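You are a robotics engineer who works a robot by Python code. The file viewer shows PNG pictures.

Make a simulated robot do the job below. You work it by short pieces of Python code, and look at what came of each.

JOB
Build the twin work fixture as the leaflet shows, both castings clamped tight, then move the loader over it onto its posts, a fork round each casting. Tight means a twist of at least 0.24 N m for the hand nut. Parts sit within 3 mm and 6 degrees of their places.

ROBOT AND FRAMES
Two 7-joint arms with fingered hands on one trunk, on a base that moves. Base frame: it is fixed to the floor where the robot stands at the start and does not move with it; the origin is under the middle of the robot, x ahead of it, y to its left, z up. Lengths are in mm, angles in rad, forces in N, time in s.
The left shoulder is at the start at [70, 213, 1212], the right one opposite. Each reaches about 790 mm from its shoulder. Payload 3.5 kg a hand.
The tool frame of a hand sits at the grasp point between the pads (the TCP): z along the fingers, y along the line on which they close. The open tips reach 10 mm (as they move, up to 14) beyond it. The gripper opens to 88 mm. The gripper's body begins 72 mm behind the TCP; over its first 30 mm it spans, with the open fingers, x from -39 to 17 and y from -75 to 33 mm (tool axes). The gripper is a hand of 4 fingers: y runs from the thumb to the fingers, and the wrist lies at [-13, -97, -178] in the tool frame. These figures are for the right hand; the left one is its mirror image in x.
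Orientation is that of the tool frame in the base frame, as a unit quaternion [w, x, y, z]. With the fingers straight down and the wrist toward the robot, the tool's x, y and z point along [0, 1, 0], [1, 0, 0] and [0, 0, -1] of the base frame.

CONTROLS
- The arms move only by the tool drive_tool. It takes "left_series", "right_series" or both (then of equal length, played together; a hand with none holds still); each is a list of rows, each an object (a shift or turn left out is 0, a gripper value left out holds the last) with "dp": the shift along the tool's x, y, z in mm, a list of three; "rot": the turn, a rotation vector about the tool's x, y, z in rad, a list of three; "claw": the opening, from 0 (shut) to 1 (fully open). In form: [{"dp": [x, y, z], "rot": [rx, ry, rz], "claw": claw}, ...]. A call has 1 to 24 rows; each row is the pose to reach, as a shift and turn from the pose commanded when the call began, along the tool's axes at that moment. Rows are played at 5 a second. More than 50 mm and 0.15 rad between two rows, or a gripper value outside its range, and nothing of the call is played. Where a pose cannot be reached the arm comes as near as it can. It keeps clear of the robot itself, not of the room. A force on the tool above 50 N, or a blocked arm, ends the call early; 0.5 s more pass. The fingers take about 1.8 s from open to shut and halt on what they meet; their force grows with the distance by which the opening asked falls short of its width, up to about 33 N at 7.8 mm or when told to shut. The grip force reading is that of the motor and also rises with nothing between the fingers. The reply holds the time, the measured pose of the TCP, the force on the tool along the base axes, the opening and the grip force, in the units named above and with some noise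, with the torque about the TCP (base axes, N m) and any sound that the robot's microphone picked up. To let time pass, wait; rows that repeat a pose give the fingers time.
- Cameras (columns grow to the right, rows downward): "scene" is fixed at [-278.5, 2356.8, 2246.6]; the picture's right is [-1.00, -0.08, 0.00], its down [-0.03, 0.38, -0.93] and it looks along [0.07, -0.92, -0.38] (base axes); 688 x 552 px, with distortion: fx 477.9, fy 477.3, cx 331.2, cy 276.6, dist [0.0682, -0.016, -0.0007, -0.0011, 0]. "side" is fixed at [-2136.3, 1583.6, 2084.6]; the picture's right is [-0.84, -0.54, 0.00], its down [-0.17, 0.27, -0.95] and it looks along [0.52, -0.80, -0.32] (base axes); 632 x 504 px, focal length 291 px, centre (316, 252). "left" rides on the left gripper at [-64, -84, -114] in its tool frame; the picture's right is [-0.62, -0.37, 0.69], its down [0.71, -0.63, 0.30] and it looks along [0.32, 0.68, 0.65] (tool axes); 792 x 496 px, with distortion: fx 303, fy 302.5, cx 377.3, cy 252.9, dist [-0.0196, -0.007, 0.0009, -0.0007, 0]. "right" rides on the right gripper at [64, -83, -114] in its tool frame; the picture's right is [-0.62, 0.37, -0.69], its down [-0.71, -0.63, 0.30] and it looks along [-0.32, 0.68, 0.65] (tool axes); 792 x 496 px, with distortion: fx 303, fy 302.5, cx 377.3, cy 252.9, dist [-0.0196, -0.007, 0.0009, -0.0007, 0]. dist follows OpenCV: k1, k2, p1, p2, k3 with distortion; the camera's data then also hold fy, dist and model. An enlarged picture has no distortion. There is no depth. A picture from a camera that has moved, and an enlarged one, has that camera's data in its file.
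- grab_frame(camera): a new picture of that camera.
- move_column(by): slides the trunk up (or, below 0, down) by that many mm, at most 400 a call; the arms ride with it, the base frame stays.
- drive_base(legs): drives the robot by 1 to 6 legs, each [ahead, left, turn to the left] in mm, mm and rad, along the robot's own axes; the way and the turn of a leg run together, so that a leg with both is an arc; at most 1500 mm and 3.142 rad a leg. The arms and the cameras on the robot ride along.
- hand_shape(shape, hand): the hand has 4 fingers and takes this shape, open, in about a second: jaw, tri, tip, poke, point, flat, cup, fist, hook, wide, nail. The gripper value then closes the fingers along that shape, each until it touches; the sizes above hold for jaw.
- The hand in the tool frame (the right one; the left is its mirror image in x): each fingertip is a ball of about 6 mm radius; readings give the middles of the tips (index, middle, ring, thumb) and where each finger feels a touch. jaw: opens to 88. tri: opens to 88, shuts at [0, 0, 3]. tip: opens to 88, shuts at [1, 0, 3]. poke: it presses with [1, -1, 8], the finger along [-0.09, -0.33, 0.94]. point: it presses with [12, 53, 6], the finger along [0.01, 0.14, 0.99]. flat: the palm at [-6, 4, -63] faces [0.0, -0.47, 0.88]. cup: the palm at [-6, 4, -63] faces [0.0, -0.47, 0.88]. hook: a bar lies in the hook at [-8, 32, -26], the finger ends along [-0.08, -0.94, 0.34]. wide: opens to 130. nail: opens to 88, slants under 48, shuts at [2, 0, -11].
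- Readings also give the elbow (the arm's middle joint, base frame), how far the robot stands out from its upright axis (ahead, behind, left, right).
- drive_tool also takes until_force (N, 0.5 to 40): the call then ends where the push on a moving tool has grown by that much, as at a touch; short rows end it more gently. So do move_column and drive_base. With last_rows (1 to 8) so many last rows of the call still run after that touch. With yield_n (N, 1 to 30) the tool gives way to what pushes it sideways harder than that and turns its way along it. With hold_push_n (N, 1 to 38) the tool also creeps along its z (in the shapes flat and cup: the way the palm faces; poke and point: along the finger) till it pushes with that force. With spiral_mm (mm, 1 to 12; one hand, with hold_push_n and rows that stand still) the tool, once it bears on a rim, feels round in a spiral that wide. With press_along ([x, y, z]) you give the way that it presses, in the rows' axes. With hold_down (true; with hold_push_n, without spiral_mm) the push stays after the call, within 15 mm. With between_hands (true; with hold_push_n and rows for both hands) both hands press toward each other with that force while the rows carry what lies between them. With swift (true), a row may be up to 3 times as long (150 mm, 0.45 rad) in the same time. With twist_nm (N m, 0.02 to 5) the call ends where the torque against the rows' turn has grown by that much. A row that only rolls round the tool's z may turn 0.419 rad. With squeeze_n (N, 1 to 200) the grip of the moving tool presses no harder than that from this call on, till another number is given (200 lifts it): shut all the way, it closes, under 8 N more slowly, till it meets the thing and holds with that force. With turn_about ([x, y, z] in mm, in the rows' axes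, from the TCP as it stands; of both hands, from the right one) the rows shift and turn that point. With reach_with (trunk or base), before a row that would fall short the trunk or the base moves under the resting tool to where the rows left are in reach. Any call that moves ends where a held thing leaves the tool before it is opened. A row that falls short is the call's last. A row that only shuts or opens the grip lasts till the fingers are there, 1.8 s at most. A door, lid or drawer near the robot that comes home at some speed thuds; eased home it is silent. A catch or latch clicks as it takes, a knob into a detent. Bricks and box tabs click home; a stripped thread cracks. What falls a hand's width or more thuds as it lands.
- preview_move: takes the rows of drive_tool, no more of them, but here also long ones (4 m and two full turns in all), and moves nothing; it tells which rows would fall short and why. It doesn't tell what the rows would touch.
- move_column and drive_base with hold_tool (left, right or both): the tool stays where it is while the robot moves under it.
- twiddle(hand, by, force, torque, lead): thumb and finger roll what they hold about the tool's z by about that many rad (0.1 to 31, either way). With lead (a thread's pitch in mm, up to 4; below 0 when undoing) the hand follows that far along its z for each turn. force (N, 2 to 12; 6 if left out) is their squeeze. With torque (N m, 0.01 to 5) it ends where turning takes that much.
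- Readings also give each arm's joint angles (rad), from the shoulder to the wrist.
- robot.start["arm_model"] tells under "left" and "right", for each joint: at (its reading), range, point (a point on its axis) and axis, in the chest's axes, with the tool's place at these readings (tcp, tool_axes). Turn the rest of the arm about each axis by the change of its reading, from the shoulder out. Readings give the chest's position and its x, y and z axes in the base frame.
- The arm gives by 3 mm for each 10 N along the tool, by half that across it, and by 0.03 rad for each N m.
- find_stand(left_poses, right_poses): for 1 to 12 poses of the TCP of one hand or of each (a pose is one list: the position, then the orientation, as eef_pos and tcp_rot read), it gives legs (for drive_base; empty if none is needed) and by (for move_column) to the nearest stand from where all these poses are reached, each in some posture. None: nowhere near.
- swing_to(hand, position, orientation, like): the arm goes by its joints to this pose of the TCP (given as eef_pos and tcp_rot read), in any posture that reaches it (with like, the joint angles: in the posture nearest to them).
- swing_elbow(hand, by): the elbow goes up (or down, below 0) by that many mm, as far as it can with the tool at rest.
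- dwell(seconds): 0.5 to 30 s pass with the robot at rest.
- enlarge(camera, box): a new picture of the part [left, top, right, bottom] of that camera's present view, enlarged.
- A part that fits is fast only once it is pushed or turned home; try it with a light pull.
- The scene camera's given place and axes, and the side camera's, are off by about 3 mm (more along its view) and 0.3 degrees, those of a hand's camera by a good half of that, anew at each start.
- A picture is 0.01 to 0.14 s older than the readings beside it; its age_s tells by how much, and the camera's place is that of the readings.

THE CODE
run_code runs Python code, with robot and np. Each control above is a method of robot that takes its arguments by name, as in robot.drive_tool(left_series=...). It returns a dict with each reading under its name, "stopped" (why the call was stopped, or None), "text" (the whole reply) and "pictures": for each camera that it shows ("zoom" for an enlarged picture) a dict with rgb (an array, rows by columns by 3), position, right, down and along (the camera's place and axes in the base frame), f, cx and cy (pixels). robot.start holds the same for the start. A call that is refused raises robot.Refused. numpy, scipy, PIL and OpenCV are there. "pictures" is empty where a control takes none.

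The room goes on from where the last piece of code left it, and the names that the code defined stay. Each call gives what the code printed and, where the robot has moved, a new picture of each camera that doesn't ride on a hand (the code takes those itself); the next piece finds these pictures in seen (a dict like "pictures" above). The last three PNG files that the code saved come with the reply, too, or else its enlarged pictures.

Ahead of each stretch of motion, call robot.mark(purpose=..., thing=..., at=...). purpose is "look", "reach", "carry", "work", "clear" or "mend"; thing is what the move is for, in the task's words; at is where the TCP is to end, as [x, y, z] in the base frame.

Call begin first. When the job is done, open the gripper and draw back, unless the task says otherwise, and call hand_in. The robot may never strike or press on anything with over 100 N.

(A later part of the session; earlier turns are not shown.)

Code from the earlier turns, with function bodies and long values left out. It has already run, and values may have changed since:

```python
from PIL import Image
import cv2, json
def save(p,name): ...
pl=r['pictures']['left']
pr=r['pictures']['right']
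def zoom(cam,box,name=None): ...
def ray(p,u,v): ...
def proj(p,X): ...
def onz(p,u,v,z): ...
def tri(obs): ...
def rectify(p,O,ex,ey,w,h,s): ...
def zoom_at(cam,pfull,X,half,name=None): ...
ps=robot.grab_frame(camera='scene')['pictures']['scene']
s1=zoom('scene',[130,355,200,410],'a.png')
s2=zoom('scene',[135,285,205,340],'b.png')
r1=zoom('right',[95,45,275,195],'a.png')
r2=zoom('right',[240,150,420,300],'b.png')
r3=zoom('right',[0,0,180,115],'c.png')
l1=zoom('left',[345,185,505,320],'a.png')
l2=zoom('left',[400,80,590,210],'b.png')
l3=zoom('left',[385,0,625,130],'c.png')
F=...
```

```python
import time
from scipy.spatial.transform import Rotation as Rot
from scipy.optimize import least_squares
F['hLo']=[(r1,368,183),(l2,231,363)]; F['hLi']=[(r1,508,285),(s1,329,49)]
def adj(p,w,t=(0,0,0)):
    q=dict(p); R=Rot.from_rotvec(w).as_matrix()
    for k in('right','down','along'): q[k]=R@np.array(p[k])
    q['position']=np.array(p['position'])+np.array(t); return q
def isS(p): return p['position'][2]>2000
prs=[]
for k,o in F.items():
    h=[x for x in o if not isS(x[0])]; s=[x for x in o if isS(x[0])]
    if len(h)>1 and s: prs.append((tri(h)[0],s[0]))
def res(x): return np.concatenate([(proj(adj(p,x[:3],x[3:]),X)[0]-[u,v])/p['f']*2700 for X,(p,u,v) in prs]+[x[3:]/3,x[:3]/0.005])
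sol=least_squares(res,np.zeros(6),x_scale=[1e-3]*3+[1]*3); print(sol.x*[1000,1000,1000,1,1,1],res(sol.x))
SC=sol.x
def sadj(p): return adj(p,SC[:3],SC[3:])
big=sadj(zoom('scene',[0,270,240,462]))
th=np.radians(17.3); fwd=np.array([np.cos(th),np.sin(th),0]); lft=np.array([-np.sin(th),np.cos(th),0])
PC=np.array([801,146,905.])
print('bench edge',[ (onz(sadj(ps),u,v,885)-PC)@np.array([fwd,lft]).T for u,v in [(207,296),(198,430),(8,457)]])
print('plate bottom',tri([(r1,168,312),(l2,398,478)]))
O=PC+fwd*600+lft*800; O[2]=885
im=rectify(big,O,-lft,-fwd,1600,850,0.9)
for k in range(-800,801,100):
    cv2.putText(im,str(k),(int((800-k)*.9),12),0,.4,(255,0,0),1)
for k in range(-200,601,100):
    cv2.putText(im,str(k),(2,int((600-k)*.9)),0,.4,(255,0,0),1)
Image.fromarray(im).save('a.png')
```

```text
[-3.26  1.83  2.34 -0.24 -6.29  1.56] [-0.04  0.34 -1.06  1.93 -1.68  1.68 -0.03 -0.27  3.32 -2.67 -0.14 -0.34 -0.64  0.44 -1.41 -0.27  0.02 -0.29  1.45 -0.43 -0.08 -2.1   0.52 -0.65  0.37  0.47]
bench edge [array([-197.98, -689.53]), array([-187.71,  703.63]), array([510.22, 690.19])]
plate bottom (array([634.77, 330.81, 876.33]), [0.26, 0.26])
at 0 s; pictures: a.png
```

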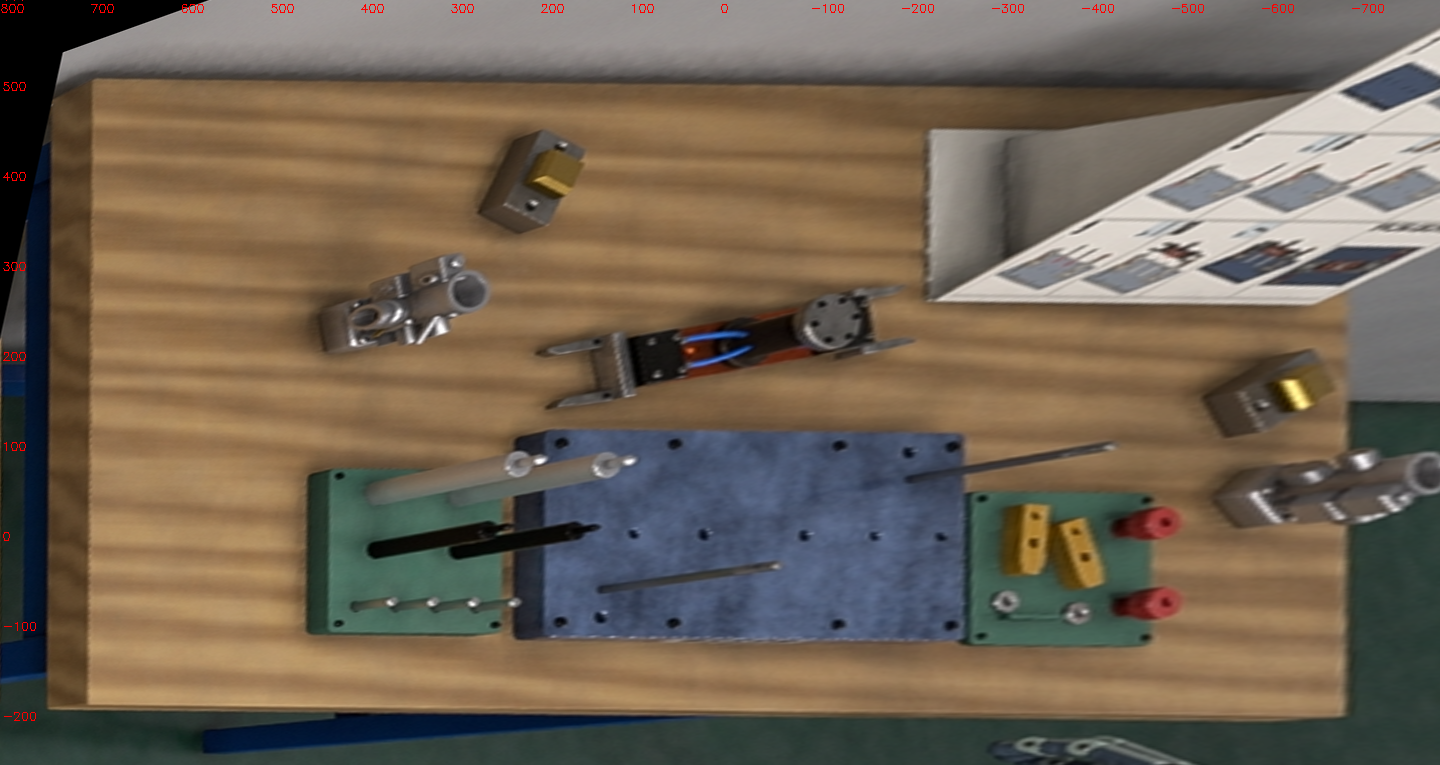

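```python
_=zoom('scene',[195,240,305,328],'a.png')
_=zoom('side',[30,200,270,420],'b.png')
_=zoom('scene',[150,260,400,500],'c.png')
```

```text
at 0 s; pictures: a.png, b.png, c.png
```

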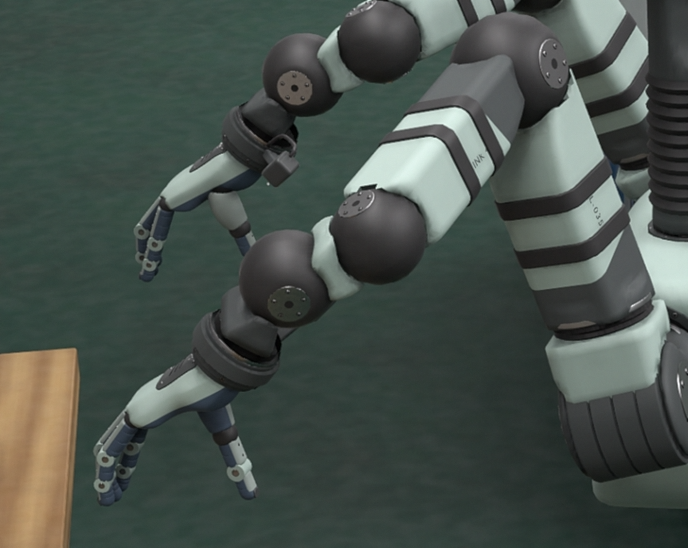

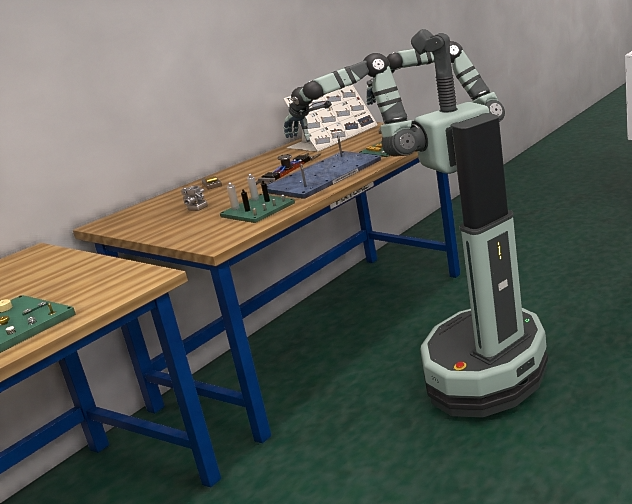

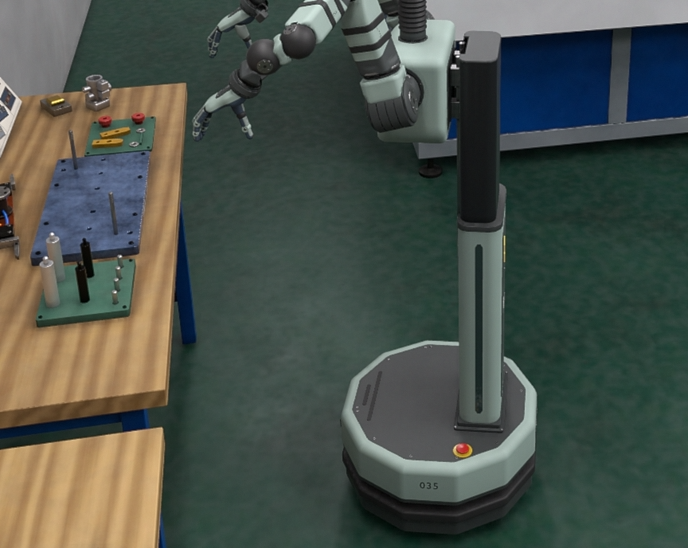

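```python
AM=robot.start['arm_model']
def fk(side,q,full=False):
    m=AM[side]; R=np.eye(3); t=np.zeros(3); pts=[]; axs=[]
    for i in range(7):
        a=np.array(m['axis'][i],float); a/=np.linalg.norm(a); p=np.array(m['point'][i],float)
        pts.append(R@p+t); axs.append(R@a)
        Ri=Rot.from_rotvec(a*(q[i]-m['at'][i])).as_matrix()
        t=t+R@(p-Ri@p); R=R@Ri
    P=R@np.array(m['tcp'])+t; RT=R@np.array(m['tool_axes']).T
    return (P,RT,np.array(pts),np.array(axs)) if full else (P,RT)
def Rz(a): return Rot.from_rotvec([0,0,a]).as_matrix()
RD=np.array([[0,1,0],[1,0,0],[0,0,-1.]]).T
def ik(side,P,R,q0,it=80,mid=0.0):
    lo,hi=np.array(AM[side]['range']).T; q=np.clip(np.array(q0,float),lo+.01,hi-.01)
    for k in range(it):
        p,r,pts,axs=fk(side,q,True)
        e=np.concatenate([(P-p)/300,Rot.from_matrix(R@r.T).as_rotvec()])
        if np.linalg.norm(e)<5e-4 and (mid==0 or k>25): break
        J=np.vstack([np.cross(axs,p-pts).T/300,axs.T])
        w=np.ones(7)
        for _ in range(3):
            Jw=J*w; Ji=Jw.T@np.linalg.inv(Jw@Jw.T+1e-3*np.eye(6)); dq=w*(Ji@e)
            if mid and k<25:
                g=-(2*(q-(lo+hi)/2)/(hi-lo))**5*mid; dq+=w*((np.eye(7)-Ji@Jw)@g)
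            bad=((q+dq<lo+.01)|(q+dq>hi-.01))&(w>0)
            if not bad.any(): break
            w[bad]=0
        q=np.clip(q+dq*min(1,.3/max(1e-9,np.abs(dq).max())),lo+.01,hi-.01)
    p,r=fk(side,q)
    return q,np.linalg.norm(P-p),np.linalg.norm(Rot.from_matrix(R@r.T).as_rotvec())
q0={'left':np.array(AM['left']['at']),'right':np.array(AM['right']['at'])}
def yawscan(side,P):
    qc,e,er=ik(side,P,RD,q0[side],mid=.15)
    if e>1: return None,qc
    out=[]
    for sg in(-1,1):
        q=qc; last=0
        for a in range(10,181,10):
            q,e,er=ik(side,P,Rz(np.radians(sg*a))@RD,q,mid=.1)
            if e>1 or er>.01: break
            last=a
        out.append(sg*last)
    return out,qc
t=time.time()
for vb,cz in[(-340,1211),(-420,1211),(-340,1100)]:
    print('base v',vb,'chest',cz)
    for n,side,v,u,z in[('dowel','left',-80,370,925),('holeLo','left',0,206,930),('holeRo','left',0,-206,930),('heelL','left',-90,170,980),('nutL','left',-60,170,1020),('nestL','left',395,235,895),('castL','left',240,420,950),('nestR','right',155,-575,895),('strap','right',-20,-330,895),('nutR','right',60,-170,1020),('strapL','right',-60,170,1020),('loader','right',215,5,950)]:
        o,qc=yawscan(side,np.array([v-vb,u,z-cz],float)); print('  ',n,side,o,qc)
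print(time.time()-t)
```

```text
base v -340 chest 1211
   dowel left None [ 2.87 -0.11 -1.24  1.97 -1.08 -0.5  -0.33]
   holeLo left None [ 2.02 -0.11 -0.58  1.97 -0.82  0.31 -0.19]
   holeRo left None [ 2.08 -0.11  0.7   2.03  0.18  0.51  0.17]
   heelL left None [ 1.86 -0.11 -1.    1.97 -1.44  0.2  -0.35]
   nutL left None [ 2.52 -0.11 -0.14  1.97 -0.28 -0.3   0.05]
   nestL left [0, 20] [ 1.5   0.05 -0.21  0.35 -0.22 -0.49  0.21]
   castL left [-70, 130] [ 2.04  0.21 -0.66  1.39 -0.69  0.04 -0.1 ]
   nestR right None [ 2.67 -0.07  1.18  1.5   1.18 -0.48 -0.  ]
   strap right None [ 2.67 -0.07  1.18  1.5   1.18 -0.48 -0.  ]
   nutR right None [ 2.1   0.64  1.18  1.5   1.18 -0.48 -0.74]
   strapL right None [ 2.41 -0.36  1.43  2.01  1.16 -0.07  0.82]
   loader right [-40, 130] [ 1.95 -0.03  0.91  1.52  0.91  0.23 -0.01]
base v -420 chest 1211
   dowel left None [ 2.87 -0.11 -1.24  1.97 -1.08 -0.7  -0.32]
   holeLo left [-180, 180] [ 2.36  0.02 -0.03  2.37 -0.04  0.65 -0.04]
   holeRo left None [ 2.03 -0.11  0.71  1.82  0.25  0.38  0.12]
   heelL left None [ 2.38 -0.11 -0.21  1.97 -0.35 -0.07  0.01]
   nutL left None [ 2.55 -0.11 -0.19  1.97 -0.33 -0.21  0.03]
   nestL left None [ 1.77 -0.08 -0.55  0.92 -0.51 -0.    0.4 ]
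   castL left [-30, 80] [ 1.83  0.29 -0.57  0.84 -0.65 -0.21  0.13]
   nestR right None [ 2.67 -0.07  1.18  1.5   1.18 -0.48 -0.  ]
   strap right None [ 2.67 -0.07  1.18  1.5   1.18 -0.48 -0.  ]
   nutR right [-180, 180] [ 2.23  0.65  0.94  2.17  1.03  0.33 -0.15]
   strapL right None [ 2.14 -0.11  1.29  1.96  1.16  0.19  0.47]
   loader right [-50, 80] [ 1.83 -0.11  0.86  1.05  0.83  0.04 -0.28]
base v -340 chest 1100
   dowel left None [ 2.37 -0.11 -1.24  1.97 -1.08 -0.33 -0.29]
   holeLo left None [ 2.46 -0.31 -0.72  1.97 -0.93 -0.22  0.04]
   holeRo left None [ 2.74 -0.11  0.98  2.12  0.38 -0.11  0.63]
   heelL left None [ 2.92 -0.11 -0.11  1.97 -0.29 -0.71  0.11]
   nutL left None [ 2.86 -0.11 -0.2   1.97 -0.38 -0.61  0.08]
   nestL left [-20, 40] [ 1.81 -0.02 -0.49  0.6  -0.5  -0.47  0.47]
   castL left [-70, 130] [ 2.27  0.15 -0.77  1.42 -0.78 -0.16 -0.04]
   nestR right None [ 2.67 -0.07  1.18  1.5   1.18 -0.48 -0.  ]
   strap right None [ 2.67 -0.07  1.18  1.5   1.18 -0.48 -0.  ]
   nutR right None [ 2.26  0.55  1.18  1.5   1.18 -0.35 -0.63]
   strapL right None [ 2.66 -0.28  1.59  1.9   1.23 -0.35  0.7 ]
   loader right [-40, 130] [ 2.22 -0.    0.97  1.55  0.97 -0.01 -0.01]
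10.870849847793579
at 0 s; pictures: none, as the robot has not moved
```

```python
_M={s:dict(ax=np.array([np.array(a)/np.linalg.norm(a) for a in AM[s]['axis']]),pt=np.array(AM[s]['point'],float),at=np.array(AM[s]['at']),tcp=np.array(AM[s]['tcp'],float),TA=Rot.from_matrix(np.array(AM[s]['tool_axes']).T).as_matrix(),rng=np.array(AM[s]['range'])) for s in('left','right')}
for s in _M:
    _M[s]['K']=[np.array([[0,-a[2],a[1]],[a[2],0,-a[0]],[-a[1],a[0],0]]) for a in _M[s]['ax']]; _M[s]['K2']=[k@k for k in _M[s]['K']]
I3=np.eye(3)
def fk(side,q,full=False):
    m=_M[side]; R=I3; t=np.zeros(3); pts=np.empty((7,3)); axs=np.empty((7,3)); d=q-m['at']; S=np.sin(d); Cc=1-np.cos(d)
    for i in range(7):
        p=m['pt'][i]; pts[i]=R@p+t; axs[i]=R@m['ax'][i]
        R=R@(I3+S[i]*m['K'][i]+Cc[i]*m['K2'][i]); t=pts[i]-R@p
    P=R@m['tcp']+t; RT=R@m['TA']
    return (P,RT,pts,axs) if full else (P,RT)
def rv(R):
    v=np.array([R[2,1]-R[1,2],R[0,2]-R[2,0],R[1,0]-R[0,1]])/2; s=np.linalg.norm(v); c=(np.trace(R)-1)/2
    if s<1e-9: return v if c>0 else Rot.from_matrix(R).as_rotvec()
    return v/s*np.arctan2(s,c)
def ik(side,P,R,q0,it=60,mid=0.0):
    lo,hi=_M[side]['rng'].T; lo=lo+.02; hi=hi-.02; q=np.clip(np.array(q0,float),lo,hi)
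    for k in range(it):
        p,r,pts,axs=fk(side,q,True)
        e=np.concatenate([(P-p)/300,rv(R@r.T)])
        if np.linalg.norm(e)<5e-4 and (mid==0 or k>12): break
        J=np.vstack([np.cross(axs,p-pts).T/300,axs.T]); w=np.ones(7)
        for _ in range(4):
            Jw=J*w; Ji=Jw.T@np.linalg.inv(Jw@Jw.T+2e-3*np.eye(6)); dq=Ji@e
            if mid and k<12: dq+=w*((np.eye(7)-Ji@Jw)@(-(2*(q-(lo+hi)/2)/(hi-lo))**5*mid))
            bad=(((q<=lo+1e-6)&(dq<0))|((q>=hi-1e-6)&(dq>0)))&(w>0)
            if not bad.any(): break
            w[bad]=0
        q=np.clip(q+w*dq*min(1,.25/max(1e-9,np.abs(dq).max())),lo,hi)
    p,r=fk(side,q)
    return q,np.linalg.norm(P-p),np.linalg.norm(rv(R@r.T))
def yawscan(side,P):
    qc,e,er=ik(side,P,RD,q0[side],mid=.15)
    if e>1: return None,qc
    out=[]
    for sg in(-1,1):
        q=qc; last=0
        for a in range(10,181,10):
            q,e,er=ik(side,P,Rz(np.radians(sg*a))@RD,q,mid=.1)
            if e>1 or er>.01: break
            last=a
        out.append(sg*last)
    return out,qc
t=time.time()
for vb,cz in[(-340,1211),(-420,1211),(-420,1100),(-500,1211)]:
    print('base v',vb,'chest',cz)
    for n,side,v,u,z in[('dowel','left',-80,370,925),('holeLo','left',0,206,930),('holeRo','left',0,-206,930),('heelL','left',-90,170,980),('nutL','left',-60,170,1020),('nestL','left',395,235,895),('castL','left',240,420,950),('nestR','right',155,-575,895),('strap','right',-20,-330,895),('nutR','right',60,-170,1020),('strapL','right',-60,170,1020),('loader','right',215,5,950)]:
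        o,qc=yawscan(side,np.array([v-vb,u,z-cz],float)); print('  ',n,side,o,qc)
print(time.time()-t)
```

```text
base v -340 chest 1211
   dowel left None [ 2.05  0.55 -1.11  2.49 -1.45  0.36 -1.48]
   holeLo left None [ 2.22 -0.38 -0.4   2.49 -0.62  0.78 -0.1 ]
   holeRo left None [ 1.66 -0.38  1.38  1.6   1.45  0.51  0.4 ]
   heelL left None [ 2.6  -0.38  0.31  2.49  0.15  0.35  0.52]
   nutL left None [ 2.88 -0.38  0.09  2.49 -0.18  0.11  0.29]
   nestL left [0, 20] [ 1.46  0.06 -0.32  0.25 -0.31 -0.51  0.34]
   castL left [-70, 130] [ 2.03  0.2  -0.68  1.39 -0.71  0.05 -0.08]
   nestR right [-140, 40] [ 2.01  1.26  0.47  1.19  0.29 -0.3  -1.37]
   strap right [0, 180] [ 1.97  1.87  0.8   2.48  0.76  0.67 -1.29]
   nutR right None [2.17 0.72 1.14 2.49 1.31 0.38 0.15]
   strapL right None [ 2.18 -0.38  1.54  1.95  1.45  0.05  0.76]
   loader right [-40, 130] [ 1.98 -0.05  0.87  1.53  0.87  0.21  0.02]
base v -420 chest 1211
   dowel left [-180, 180] [ 2.27  0.39 -0.85  2.38 -0.98  0.47 -1.04]
   holeLo left [-180, 180] [ 2.34 -0.19 -0.18  2.37 -0.26  0.65  0.01]
   holeRo left None [ 1.5  -0.38  1.5   1.27  1.45  0.68  0.03]
   heelL left None [ 2.6  -0.38 -0.01  2.49 -0.18  0.46  0.25]
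   nutL left None [ 2.79 -0.38 -0.06  2.49 -0.28  0.29  0.18]
   nestL left None [ 1.53  0.06  0.05  0.37  0.   -0.47 -0.08]
   castL left [-30, 80] [ 1.82  0.29 -0.58  0.84 -0.65 -0.21  0.14]
   nestR right [-100, 10] [ 1.63  0.95  0.65  0.71  0.17 -0.53 -1.17]
   strap right [-180, 180] [ 2.13  1.47  0.6   2.26  0.63  0.59 -1.09]
   nutR right [-180, 180] [ 2.3   0.6   0.83  2.18  0.94  0.31 -0.13]
   strapL right None [ 2.06 -0.38  1.44  1.7   1.45  0.15  0.51]
   loader right [-50, 80] [ 1.86 -0.14  0.8   1.07  0.78  0.01 -0.22]
base v -420 chest 1100
   dowel left [-180, 0] [ 2.55  0.05 -1.14  2.48 -1.03  0.12 -0.85]
   holeLo left [-180, 180] [ 2.79 -0.21 -0.2   2.44 -0.29  0.27 -0.01]
   holeRo left None [ 1.97 -0.38  1.48  1.4   1.45  0.23  0.2 ]
   heelL left None [ 2.95 -0.38 -0.31  2.49 -0.55  0.03 -0.01]
   nutL left None [ 2.95 -0.38 -0.48  2.49 -0.71  0.02 -0.11]
   nestL left None [ 1.67  0.06  0.04  0.3   0.   -0.68 -0.07]
   castL left [-30, 90] [ 2.05  0.27 -0.65  0.87 -0.74 -0.38  0.19]
   nestR right [-110, 20] [ 2.01  0.99  0.6   0.82  0.51 -0.56 -1.34]
   strap right [-180, 180] [ 2.48  1.5   0.8   2.37  1.19  0.34 -0.77]
   nutR right [-100, 180] [ 2.53  0.63  0.96  2.1   1.08 -0.02 -0.18]
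   strapL right None [ 2.4  -0.38  1.54  1.57  1.45 -0.17  0.39]
   loader right [-20, 80] [ 2.09 -0.12  0.85  1.09  0.88 -0.19 -0.24]
base v -500 chest 1211
   dowel left [-180, 180] [ 2.18  0.17 -0.75  2.14 -0.86  0.44 -0.59]
   holeLo left [-180, 180] [ 2.28 -0.19 -0.2   2.06 -0.23  0.42  0.09]
   holeRo left None [ 0.87 -0.38  2.11  1.13  0.19  1.55 -1.87]
   heelL left [-180, 180] [ 2.59 -0.18  0.05  2.45 -0.02  0.51  0.17]
   nutL left [-180, 180] [ 2.71 -0.18  0.02  2.36 -0.07  0.3   0.15]
   nestL left None [ 1.53  0.06  0.04  0.33  0.   -0.46 -0.06]
   castL left None [ 1.46  0.38  0.33  0.1  -0.01 -0.77 -0.49]
   nestR right None [ 1.34  0.67  0.62  0.13 -0.01 -0.77 -0.87]
   strap right [-180, 180] [ 2.05  1.14  0.6   1.98  0.5   0.44 -0.95]
   nutR right [-90, 160] [ 2.21  0.5   0.79  1.82  0.81  0.18 -0.32]
   strapL right None [ 1.92 -0.38  1.42  1.36  1.45  0.26  0.17]
   loader right None [ 1.5  -0.38 -0.33  0.17 -0.02 -0.75  0.51]
7.726618528366089
at 0 s; pictures: none, as the robot has not moved
```

```python
def margin(side,q):
    lo,hi=_M[side]['rng'].T; return np.minimum(q-lo,hi-q).min()
def okyaws(side,P,yaws=range(-120,121,20)):
    out=[]
    for a in yaws:
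        q,e,er=ik(side,P,Rz(np.radians(a))@RD,q0[side],it=40,mid=.2)
        if e<1 and er<.01 and q[3]>.35: out.append(a)
    return out
t=time.time()
for dz in(-285,-200):
    print('dz',dz)
    ys=list(range(600,-251,-85)); print('    ',' '.join('%10d'%y for y in ys))
    for x in range(680,330,-60):
        s=[]
        for y in ys:
            o=okyaws('left',np.array([x,y,dz],float))
            s.append('%10s'%(('%d..%d%s'%(o[0],o[-1],'' if len(o)==(o[-1]-o[0])//20+1 else '*')) if o else '-'))
        print('%4d'%x,' '.join(s))
print(time.time()-t)
```

```text
dz -285
            600        515        430        345        260        175         90          5        -80       -165       -250
 680          -          -      0..60    -20..60    -40..60    -40..60    -40..20     -40..0          -          -          -
 620          -      0..80   -40..100   -60..100   -80..100    -80..80    -80..40    -80..20    -60..20          -          -
 560     0..100   -40..120   -60..120  -100..120  -120..120  -120..100   -120..60   -100..40   -100..20     -80..0          -
 500   -20..120   -60..120  -100..120  -120..120  -120..120  -120..120   -120..80   -120..40   -120..20    -100..0          -
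 440   -40..120  -100..120  -120..120  -120..120  -120..120  -120..120  -120..120   -120..40   -120..20  -120..-20   -80..-40
 380   -80..120  -120..120  -120..120  -120..120  -120..120  -120..120  -120..120   -120..40    -120..0  -120..-20  -100..-40
dz -200
            600        515        430        345        260        175         90          5        -80       -165       -250
 680          -     40..40      0..60    -20..80    -40..80    -60..60    -60..40     -40..0          -          -          -
 620     40..60    -20..80   -40..100   -60..100   -80..100    -80..80    -80..40    -80..20    -60..20          -          -
 560     0..100   -40..120   -80..120  -100..120  -120..120  -120..100   -120..60   -120..40   -100..20   -80..-20          -
 500   -20..120   -60..120  -120..120  -120..120  -120..120  -120..120   -120..80   -120..40   -120..20  -120..-20          -
 440   -60..120  -120..120  -120..120  -120..120  -120..120  -120..120  -120..120   -120..60   -120..20  -120..-20  -100..-40
 380   -80..120  -120..120  -120..120  -120..120 -120..120* -120..120* -120..120*   -120..60   -120..20  -120..-20  -100..-60
23.517817497253418
at 0 s; pictures: none, as the robot has not moved
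```

```python
rs=[robot.grab_frame(camera='left') for _ in range(12)]
print(rs[0].keys()); print(rs[0]['text'])
for k in rs[0]:
    if k in('left_eef_pos','left_tcp_rot','left_wrist_force','robot x, y, heading','left_moment','left_fingertips'): print(k,np.mean([r[k] for r in rs],0),np.std([r[k] for r in rs],0)*1000)
print(np.array([r['pictures']['left']['position'] for r in rs]))
print(np.array([r['pictures']['left']['along'] for r in rs])*1000)
print(rs[0].get('left_tcp_rot'), rs[0]['pictures']['left']['along'].tolist())
```

```text
dict_keys(['stopped', 'text', 'taken', 'pictures'])
taken
[[ 297.1  351.4 1345.1]
 [ 297.1  351.4 1345.1]
 [ 297.1  351.4 1345.1]
 [ 297.1  351.4 1345.1]
 [ 297.1  351.4 1345.1]
 [ 297.1  351.4 1345.1]
 [ 297.1  351.4 1345.1]
 [ 297.1  351.4 1345.1]
 [ 297.1  351.4 1345.1]
 [ 297.1  351.4 1345.1]
 [ 297.1  351.4 1345.1]
 [ 297.1  351.4 1345.1]]
[[ 683.3  323.4 -654.7]
 [ 683.3  323.4 -654.7]
 [ 683.3  323.4 -654.7]
 [ 683.3  323.4 -654.7]
 [ 683.3  323.4 -654.7]
 [ 683.3  323.4 -654.7]
 [ 683.3  323.4 -654.7]
 [ 683.3  323.4 -654.7]
 [ 683.3  323.4 -654.7]
 [ 683.3  323.4 -654.7]
 [ 683.3  323.4 -654.7]
 [ 683.3  323.4 -654.7]]
None [0.6833, 0.3234, -0.6547]
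at 0 s; pictures: none, as the robot has not moved
```

```python
th=0.300; fwd=np.array([np.cos(th),np.sin(th),0]); lft=np.array([-np.sin(th),np.cos(th),0]); up=np.array([0,0,1.])
PC=np.array([801,146,0.])
def W(v,u,z): return PC+fwd*v+lft*u+up*z
def VU(X): 
    X=np.array(X,float)-PC; return np.array([X@fwd,X@lft,X[...,2]]).T
def RY(yaw): return Rz(th+np.radians(yaw))@RD
S=dict(robot.start); LOG=[]
def upd(r):
    for k,v in r.items():
        if k!='pictures': S[k]=v
    LOG.append({k:v for k,v in r.items() if k!='pictures'}); return r
def q2R(q): return Rot.from_quat([q[1],q[2],q[3],q[0]]).as_matrix()
def R2q(R): x,y,z,w=Rot.from_matrix(R).as_quat(); return [w,x,y,z]
def pose(side): return np.array(S[side+'_eef_pos'],float),q2R(S[side+'_tcp_rot'])
def yawof(R): return np.degrees((np.arctan2(R[1,1],R[0,1])-th+np.pi)%(2*np.pi)-np.pi)
def rep(side):
    P,R=pose(side)
    print(side,'vuz',VU(P),'yaw %.1f'%yawof(R),'tilt(v,u)',np.degrees([R[:,2]@fwd,R[:,2]@lft]),'F',S[side+'_wrist_force'],'M',S[side+'_moment'],'w',S[side+'_grip_width'],'gf',S[side+'_finger_force'],'stop',S['stopped'],'t',S['clock'])
def base_leg(v,u,head=None):
    head=th if head is None else head
    x,y,h=S['robot x, y, heading']; D=(W(v,u,0)-[x,y,0]); dth=head-h
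    d=Rz(-h-dth/2)@D/np.sinc(dth/2/np.pi)
    return [float(d[0]),float(d[1]),float(dth)]
def mark(p,t,X): robot.mark(purpose=p,thing=t,at=[float(round(x,1)) for x in X])
mark('reach','dowel',W(-78,285,925))
leg=base_leg(-470,-90); print(leg)
r=upd(robot.drive_base(legs=[leg])); print(r['text'])
print(VU(S['robot x, y, heading'][:2]+[0])); rep('left'); rep('right')
pl2=robot.grab_frame(camera='left')['pictures']['left']; pr2=robot.grab_frame(camera='right')['pictures']['right']
save(pl2,'a.png'); save(pr2,'b.png')
```

```text
[362.5631537837644, -135.9562371926029, 0.298]
clock: 3.1
left_eef_pos: [615.9, 426.6, 1230.3]
left_tcp_rot: [0.0, 0.593, 0.805, -0.003]
left_wrist_force: [0.6, -0.7, -0.5]
left_moment: [0.01, 0.0, 0.01]
left_grip_width: 87.5
left_finger_force: 0.1
left_shape: jaw
left_fingertips: [[-4.8, 49.0, 2.0], [8.5, 50.1, 3.1], [23.1, 50.3, 0.3], [-0.1, -49.3, 0.7]]
left_joint angles: [2.873, -0.113, -1.239, 1.972, -1.077, -0.504, -0.305]
left_elbow: [465.2, 161.1, 1495.4]
right_eef_pos: [807.4, 106.9, 1248.0]
right_tcp_rot: [-0.001, 0.592, 0.806, -0.001]
right_wrist_force: [-0.2, 0.5, -0.3]
right_moment: [-0.01, 0.04, 0.03]
right_grip_width: 87.2
right_finger_force: 0.0
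right_shape: jaw
right_fingertips: [[5.0, 48.6, 2.5], [-8.7, 49.6, 2.3], [-22.4, 49.7, -0.1], [-0.4, -49.7, 0.3]]
right_joint angles: [2.672, -0.066, 1.18, 1.497, 1.182, -0.485, -0.003]
right_elbow: [627.9, -179.3, 1468.6]
trunk travel left (down, up): [-775.0, 65.0]
robot x, y, heading: [373.7, -80.3, 0.308]
stands out: [531.0, 265.0, 473.0, 270.0]
chest position: [378.2, -78.9, 1212.0]
chest axes: [[0.9544, 0.2987, -0.0032], [-0.2987, 0.9544, -0.001], [0.0028, 0.0019, 1.0]]
[-475.09  -89.92    0.  ]
left vuz [ -93.91  322.77 1230.3 ] yaw 0.1 tilt(v,u) [-0.28 -0.2 ] F [0.6, -0.7, -0.5] M [0.01, 0.0, 0.01] w 87.5 gf 0.1 stop None t 3.1
right vuz [  -5.44  -39.24 1248.  ] yaw 0.2 tilt(v,u) [-0.16  0.02] F [-0.2, 0.5, -0.3] M [-0.01, 0.04, 0.03] w 87.2 gf 0.0 stop None t 3.1
at 3 s; pictures: scene, side, a.png, b.png
```

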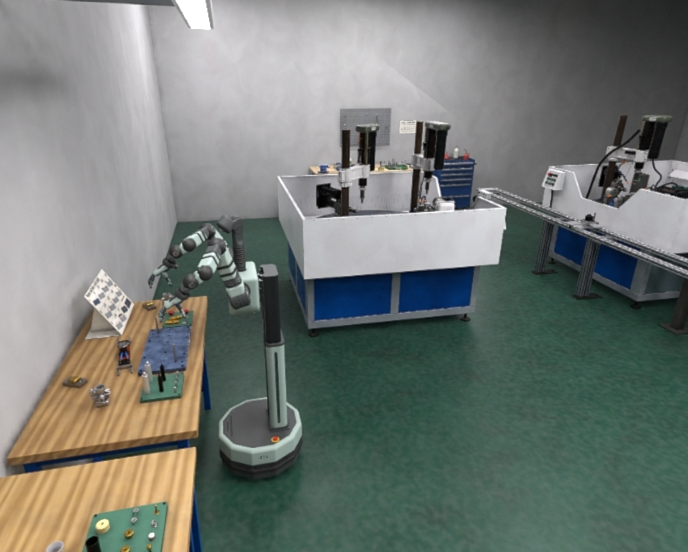

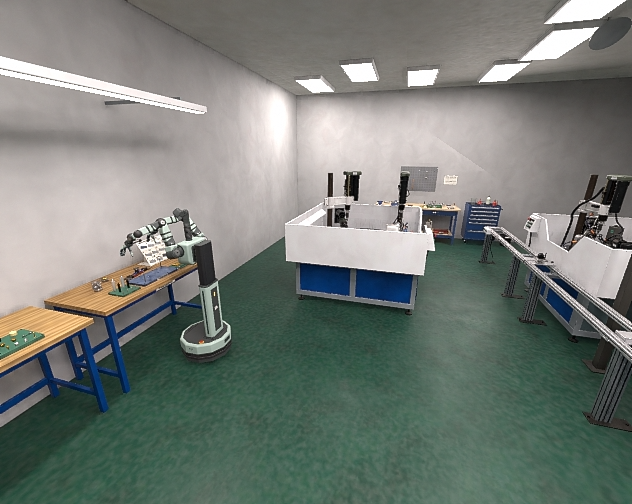

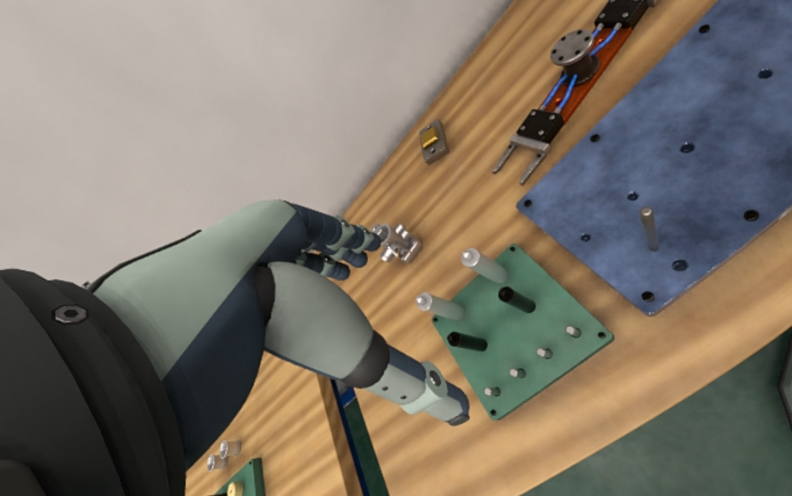

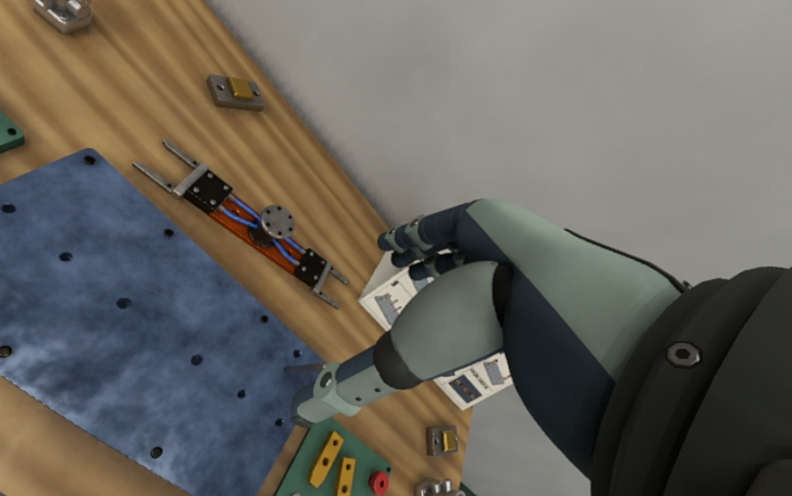

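```python
VIEWS={}
def newview(side,name):
    p=robot.grab_frame(camera=side)['pictures'][side]
    VIEWS[name]=dict(side=side,full=p,zooms=[],tcp=pose(side)); return VIEWS[name]
VIEWS['L0']=dict(side='left',full=pl,zooms=[l1,l2,l3],tcp=(np.array(robot.start['left_eef_pos']),q2R(robot.start['left_tcp_rot'])))
VIEWS['R0']=dict(side='right',full=pr,zooms=[r1,r2,r3],tcp=(np.array(robot.start['right_eef_pos']),q2R(robot.start['right_tcp_rot'])))
newview('left','L1'); newview('right','R1')
def inside(p,X,m=25):
    if (np.array(X)-p['position'])@p['along']<10: return False
    u,v=proj(p,X)[0]; H,Wd=p['rgb'].shape[:2]; return m<u<Wd-m and m<v<H-m
def getz(vn,X,live=True,half=66,m=60):
    V=VIEWS[vn]
    for z in V['zooms']:
        if inside(z,X,m): return z
    if not live or not inside(V['full'],X,8): return None
    z=zoom_at(V['side'],V['full'],X,half); V['zooms'].append(z); return z
def patch(p,X,half=12,s=8):
    return rectify(p,np.array(X)+fwd*half+lft*half,-lft,-fwd,2*half,2*half,s)
FE={'hLo':(0,203,905),'hLi':(0,131,905),'postL':(0,55,905),'postR':(0,-55,905),'hRi':(0,-131,905),'hRo':(0,-203,905),'heelL':(-90,168,905),'heelR':(90,-168,905),
'bNL':(-96,214,907),'bFL':(96,212,907),'bNl':(-96,90,907),'bFl':(96,90,907),'bNr':(-96,-90,907),'bFr':(96,-90,907),'bNR':(-96,-213,907),'bFR':(96,-213,907)}
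FE={k:W(*v) for k,v in FE.items()}
def sheet(ims,cols,name):
    h=max(i.shape[0] for i in ims); w=max(i.shape[1] for i in ims); rows=-(-len(ims)//cols)
    out=np.zeros((rows*h,cols*w,3),np.uint8)
    for n,i in enumerate(ims): out[n//cols*h:n//cols*h+i.shape[0],n%cols*w:n%cols*w+i.shape[1]]=i
    Image.fromarray(out).save(name)
def lab(im,t):
    im=np.ascontiguousarray(im); cv2.putText(im,t,(2,12),0,.42,(255,255,0),1); return im
ims=[]
for vn in['L0','R0','L1','R1']:
    for k,X in FE.items():
        z=getz(vn,X,live=vn[1]=='1',m=20 if vn[1]=='0' else 60)
        if z is not None: ims.append(lab(cv2.convertScaleAbs(patch(z,X,12,7),alpha=1.7),vn+' '+k))
sheet(ims,8,'a.png')
```

```text
at 3 s; pictures: a.png
```

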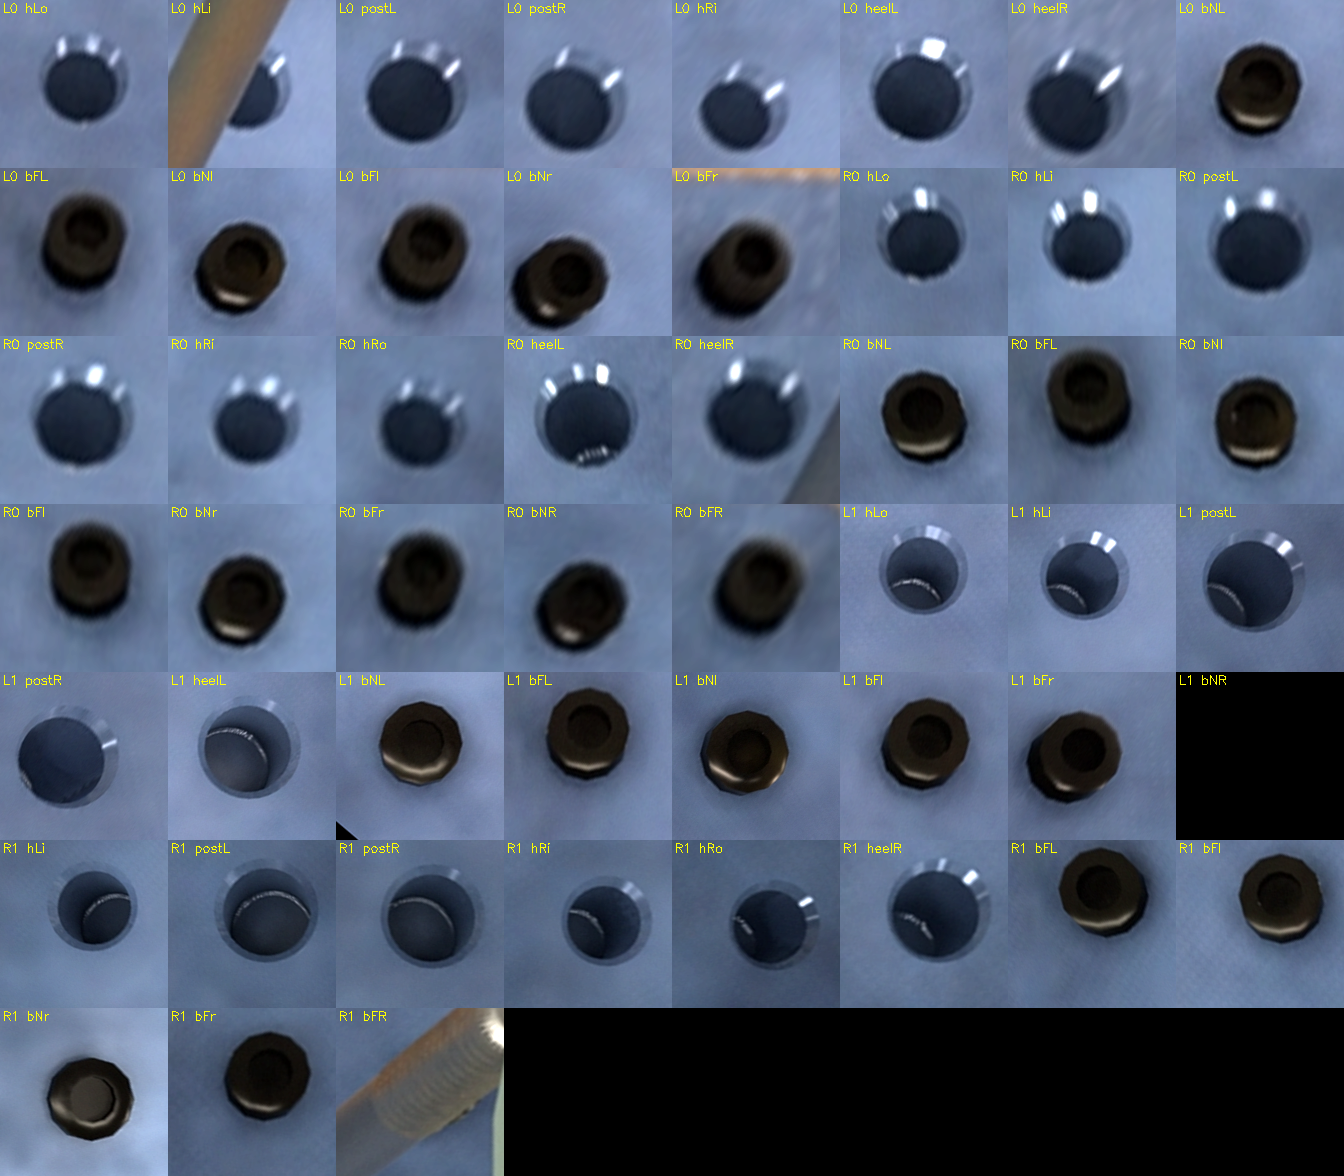

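```python
from scipy import ndimage as ndi
from scipy.optimize import minimize
def fitcirc(p,X,r,search=4.5,s=8,sign=1,clip=12,arc=None,ret=False):
    half=r+search+2
    im=patch(p,X,half,s); g=ndi.gaussian_filter(im.astype(float).mean(2),1.0)
    a=np.linspace(0,2*np.pi,72,endpoint=False) if arc is None else np.radians(np.linspace(arc[0],arc[1],60))
    ca,sa=np.cos(a),np.sin(a)   # angle from +v toward +u
    def sc(dv,du,rr=r):
        dv=np.asarray(dv)[...,None]; du=np.asarray(du)[...,None]
        f=lambda q: ndi.map_coordinates(g,[(half-dv-q*ca)*s,(half-du-q*sa)*s],order=1,mode='nearest')
        d=f(rr+.3)-f(rr-.3); d=np.abs(d) if sign==0 else sign*d
        return (clip*np.tanh(d/clip)).mean(-1)
    gv,gu=np.meshgrid(np.arange(-search,search,.2),np.arange(-search,search,.2)); v=sc(gv,gu); i=v.argmax()
    o=minimize(lambda x:-sc(np.array([x[0]]),np.array([x[1]]),x[2])[0]+3*(x[2]-r)**2,[gv.flat[i],gu.flat[i],r],method='Nelder-Mead',options=dict(xatol=.01,fatol=1e-3,initial_simplex=np.array([gv.flat[i],gu.flat[i],r])+np.vstack([np.zeros(3),.15*np.eye(3)])))
    dv,du,rr=o.x; Y=np.array(X)+fwd*dv+lft*du
    im=cv2.convertScaleAbs(im,alpha=1.5)
    for k in range(0,len(a),2): cv2.circle(im,(int(round((half-du-rr*sa[k])*s)),int(round((half-dv-rr*ca[k])*s))),0,(255,0,0),1)
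    return Y,rr,-o.fun,im
def fitbolt(p,X,half=12,s=8):
    im=patch(p,X,half,s).astype(float); b=ndi.gaussian_filter(im[...,2]-0.8*im[...,0],1)
    bg=np.median(np.concatenate([b[5],b[-5],b[:,5],b[:,-5]])); m=b<bg*.42
    l,n=ndi.label(m); 
    if n==0: return None
    k=1+np.argmax(ndi.sum(m,l,range(1,n+1))); m=ndi.binary_fill_holes(l==k); cy,cx=ndi.center_of_mass(m)
    im=cv2.convertScaleAbs(im,alpha=1.5); im[m^ndi.binary_erosion(m)]=(255,0,0)
    return np.array(X)+fwd*(half-cy/s)+lft*(half-cx/s),np.sqrt(m.sum()/np.pi)/s,0,im
RAD={'hL':5.2,'hR':5.2,'po':6.2,'he':6.2}
OBS={}  # (view,feat)->(unit ray in the given camera axes)
def camM(p): return Rot.from_matrix(np.array([p['right'],p['down'],p['along']]).T).as_matrix()
def addobs(vn,k,z,Y):
    d=np.linalg.solve(np.array([z['right'],z['down'],z['along']]).T,Y-z['position']); OBS[(vn,k)]=d/np.linalg.norm(d)
ims=[]
skip={('L0','hLi'),('L1','bNR'),('R1','bFR')}
for vn in['L0','R0','L1','R1']:
    for k,X in FE.items():
        if (vn,k) in skip: continue
        z=getz(vn,X,live=False,m=20 if vn[1]=='0' else 40)
        if z is None: continue
        Y,rr,sc,im=fitbolt(z,X) if k[0]=='b' else fitcirc(z,X-[0,0,1],RAD[k[:2]])
        addobs(vn,k,z,Y); ims.append(lab(cv2.resize(im,(165,165)),'%s %s %.1f'%(vn,k,rr)))
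sheet(ims,8,'a.png')
for a,b in(('L0','R0'),('L1','R1')):
    Ma,Mb=camM(VIEWS[a]['full']),camM(VIEWS[b]['full']); print(Ma.T@(VIEWS[b]['full']['position']-VIEWS[a]['full']['position']),rv(Ma.T@Mb)*1000)
for vn,V in VIEWS.items():
    P,R=V['tcp']; print(vn,R.T@(V['full']['position']-P),rv(R.T@camM(V['full']))*1000, np.abs(V['zooms'][0]['along']-V['full']['along']).max())
```

```text
[ 101.65 -226.62  -29.2 ] [    2.8    746.12 -1644.27]
[ 101.8  -227.53  -29.84] [    0.53   747.17 -1643.52]
L0 [ -63.92  -82.52 -114.09] [ -788.16  -763.79 -2239.05] 0.0
R0 [  64.94  -83.14 -114.11] [-785.34  762.54 2242.22] 0.0
L1 [ -63.    -82.91 -113.38] [ -788.36  -762.94 -2242.47] 0.0
R1 [  64.64  -84.66 -114.44] [-789.87  760.06 2240.87] 0.0
at 3 s; pictures: a.png
```

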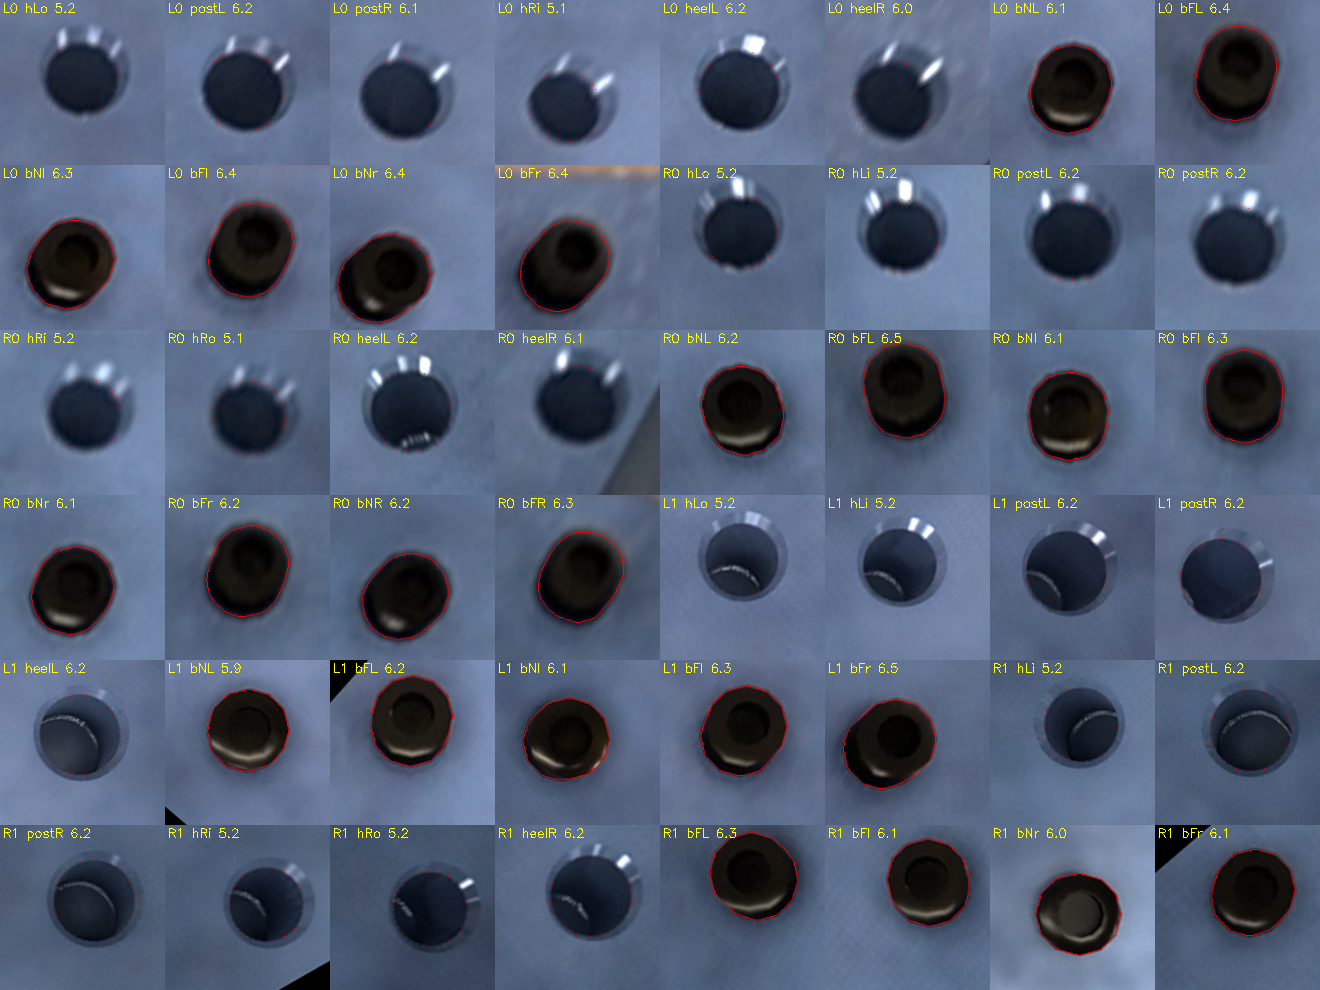

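```python
CAL={'left':np.zeros(6),'right':np.zeros(6)}
def truecam(side,p,c=None):
    c=CAL[side] if c is None else c; M=camM(p)
    return np.array(p['position'])+M@c[3:], M@Rot.from_rotvec(c[:3]).as_matrix()
def cal(side,p):
    o,M=truecam(side,p); q=dict(p); q['position']=o; q['right'],q['down'],q['along']=M.T; return q
EXTRA=[]
def BA(sv=(0.15,0.0002),verbose=True):
    ks=[k for k in FE if any(kk==k for _,kk in OBS)]; vs=[v for v in VIEWS if any(vv==v for vv,_ in OBS)]
    Ms={v:camM(VIEWS[v]['full']) for v in vs}
    ob=[(vs.index(v),ks.index(k),d) for (v,k),d in OBS.items()]
    vi=np.array([o[0] for o in ob]); ki=np.array([o[1] for o in ob]); D=np.array([o[2] for o in ob])
    holes=[i for i,k in enumerate(ks) if k[:2] in RAD]; bolts=[i for i,k in enumerate(ks) if k[0]=='b']
    def unpack(x): return {'left':x[:6],'right':x[6:12]},x[12:12+6*len(vs)].reshape(-1,6),x[12+6*len(vs):].reshape(-1,3)
    def res(x,parts=False):
        c,pv,X=unpack(x); Os=[];Rs=[]
        for j,v in enumerate(vs):
            cc=c[VIEWS[v]['side']]+pv[j]; Os.append(VIEWS[v]['full']['position']+Ms[v]@cc[3:]); Rs.append(Ms[v]@Rot.from_rotvec(cc[:3]).as_matrix())
        Os=np.array(Os);Rs=np.array(Rs); dw=np.einsum('nij,nj->ni',Rs[vi],D); df=X[ki]-Os[vi]
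        e=np.cross(df,dw); sig=0.06+np.linalg.norm(df,axis=1)*0.00025
        if parts: return np.linalg.norm(e,axis=1)
        out=[(e/sig[:,None]).ravel()]
        for s in c: out+=[c[s][:3]/0.003,c[s][3:]/1.7]
        out+=[(pv[:,:3]/sv[1]).ravel(),(pv[:,3:]/sv[0]).ravel(),(X[holes,2]-X[holes,2].mean())/.05,(X[bolts,2]-X[bolts,2].mean())/.1]
        for f in EXTRA: out.append(f(c))
        return np.concatenate(out)
    x0=np.concatenate([CAL['left'],CAL['right'],np.zeros(6*len(vs)),np.array([FE[k] for k in ks]).ravel()])
    xs=np.concatenate([np.tile([1e-3]*3+[1]*3,2+len(vs)),np.ones(3*len(ks))])
    so=least_squares(res,x0,x_scale=xs,loss='soft_l1',f_scale=2); c,pv,X=unpack(so.x)
    sd=np.sqrt(np.diag(np.linalg.inv(so.jac.T@so.jac)))
    for s in c: CAL[s]=c[s].copy()
    for k,x in zip(ks,X): FE[k]=x.copy()
    e=res(so.x,True); sc=np.array([1000]*3+[1]*3)
    print('cost',2*so.cost,'n',len(ob),'rms mm',np.sqrt((e**2).mean()),'worst',[(vs[vi[i]],ks[ki[i]],round(e[i],2)) for i in np.argsort(-e)[:4]])
    print('L',c['left']*sc,sd[:6]*sc); print('R',c['right']*sc,sd[6:12]*sc)
    if verbose:
        for v,p_ in zip(vs,pv): print(' ',v,p_*sc)
        for i,k in enumerate(ks): print(' ',k,VU(FE[k]),sd[12+6*len(vs)+3*i:][:3])
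BA()
```

```text
cost 25.37103448771473 n 48 rms mm 0.08626919423717583 worst [('L1', 'bFr', np.float64(0.19)), ('L1', 'bFL', np.float64(0.18)), ('R0', 'bNl', np.float64(0.18)), ('L1', 'bFl', np.float64(0.16))]
L [-0.62  2.21 -0.76 -1.92 -0.69 -0.8 ] [1.09 1.08 1.12 1.35 1.11 1.21]
R [-1.48  1.03  2.63 -0.96  0.62  1.79] [1.2  0.96 1.13 1.36 1.39 1.37]
  L0 [-0.24 -0.09  0.02 -0.04  0.17  0.12]
  R0 [-0.13  0.14 -0.04  0.13  0.15  0.07]
  L1 [ 0.24  0.1  -0.02  0.03 -0.17 -0.12]
  R1 [ 0.13 -0.13  0.05 -0.14 -0.14 -0.05]
  hLo [  4.65 201.9  900.61] [1.13 1.25 1.59]
  hLi [  3.95 129.99 900.61] [1.21 1.33 1.59]
  postL [  3.12  52.94 900.61] [1.29 1.44 1.59]
  postR [  1.97 -57.1  900.61] [1.43 1.6  1.59]
  hRi [   1.09 -134.14  900.61] [1.53 1.72 1.59]
  hRo [   0.28 -206.18  900.61] [1.62 1.85 1.59]
  heelL [-87.72 166.82 900.61] [1.14 1.3  1.59]
  heelR [  92.64 -171.    900.61] [1.63 1.77 1.59]
  bNL [-93.15 212.86 903.02] [1.09 1.24 1.59]
  bFL [102.89 210.93 903.  ] [1.17 1.24 1.59]
  bNl [-94.45  88.8  903.03] [1.23 1.4  1.59]
  bFl [101.55  86.86 903.  ] [1.31 1.39 1.59]
  bNr [-96.42 -91.1  903.03] [1.44 1.67 1.59]
  bFr [ 99.62 -93.1  903.  ] [1.53 1.65 1.59]
  bNR [ -97.65 -215.04  903.02] [1.65 1.89 1.59]
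  bFR [  98.34 -217.3   903.02] [1.79 1.86 1.59]
at 3 s; pictures: none, as the robot has not moved
```

```python
def cz(vn,X,live=True,m=40,half=66):
    z=getz(vn,X,live,half=half,m=m); return None if z is None else cal(VIEWS[vn]['side'],z)
T={}
for k in['d1','d2','d3','d4','heel1top','post1top','heel2top','studLtop','studRtop','trayb1','trayb2']:
    o=[]
    for p,u,v in F[k]:
        if isS(p): continue
        o.append((cal('left' if any(p is x for x in(l1,l2,l3)) else 'right',p),u,v))
    if len(o)>1: T[k],e=tri(o); print(k,VU(T[k]),e)
for n,k in enumerate(['d4']): T[k]=onz(cal('left',l1),353,387,T['d1'][2]); print(k,VU(T[k]))
ims=[]
for vn in['L0','R0','L1']:
    for k in['d1','d2','d3','d4','studLtop']:
        z=cz(vn,T[k],live=vn=='L1',m=8 if vn!='L1' else 60)
        if z is not None: ims.append(lab(patch(z,T[k],10,10),vn+k))
sheet(ims,5,'a.png')
z=zoom('left',[405,235,625,425],'b.png')
```

```text
d1 [-77.32 297.53 925.96] [0.19, 0.19]
d2 [-75.79 341.96 925.06] [0.41, 0.41]
d3 [-74.6  385.69 924.38] [0.59, 0.59]
heel1top [-14.9  318.21 989.43] [0.3, 0.3]
studLtop [ -59.83  166.9  1009.74] [0.08, 0.08]
trayb1 [-96.19 277.9  900.55] [0.21, 0.21]
trayb2 [ 65.43 276.15 899.92] [0.25, 0.25]
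d4 [-75.94 429.4  925.96]
at 3 s; pictures: a.png, b.png
```

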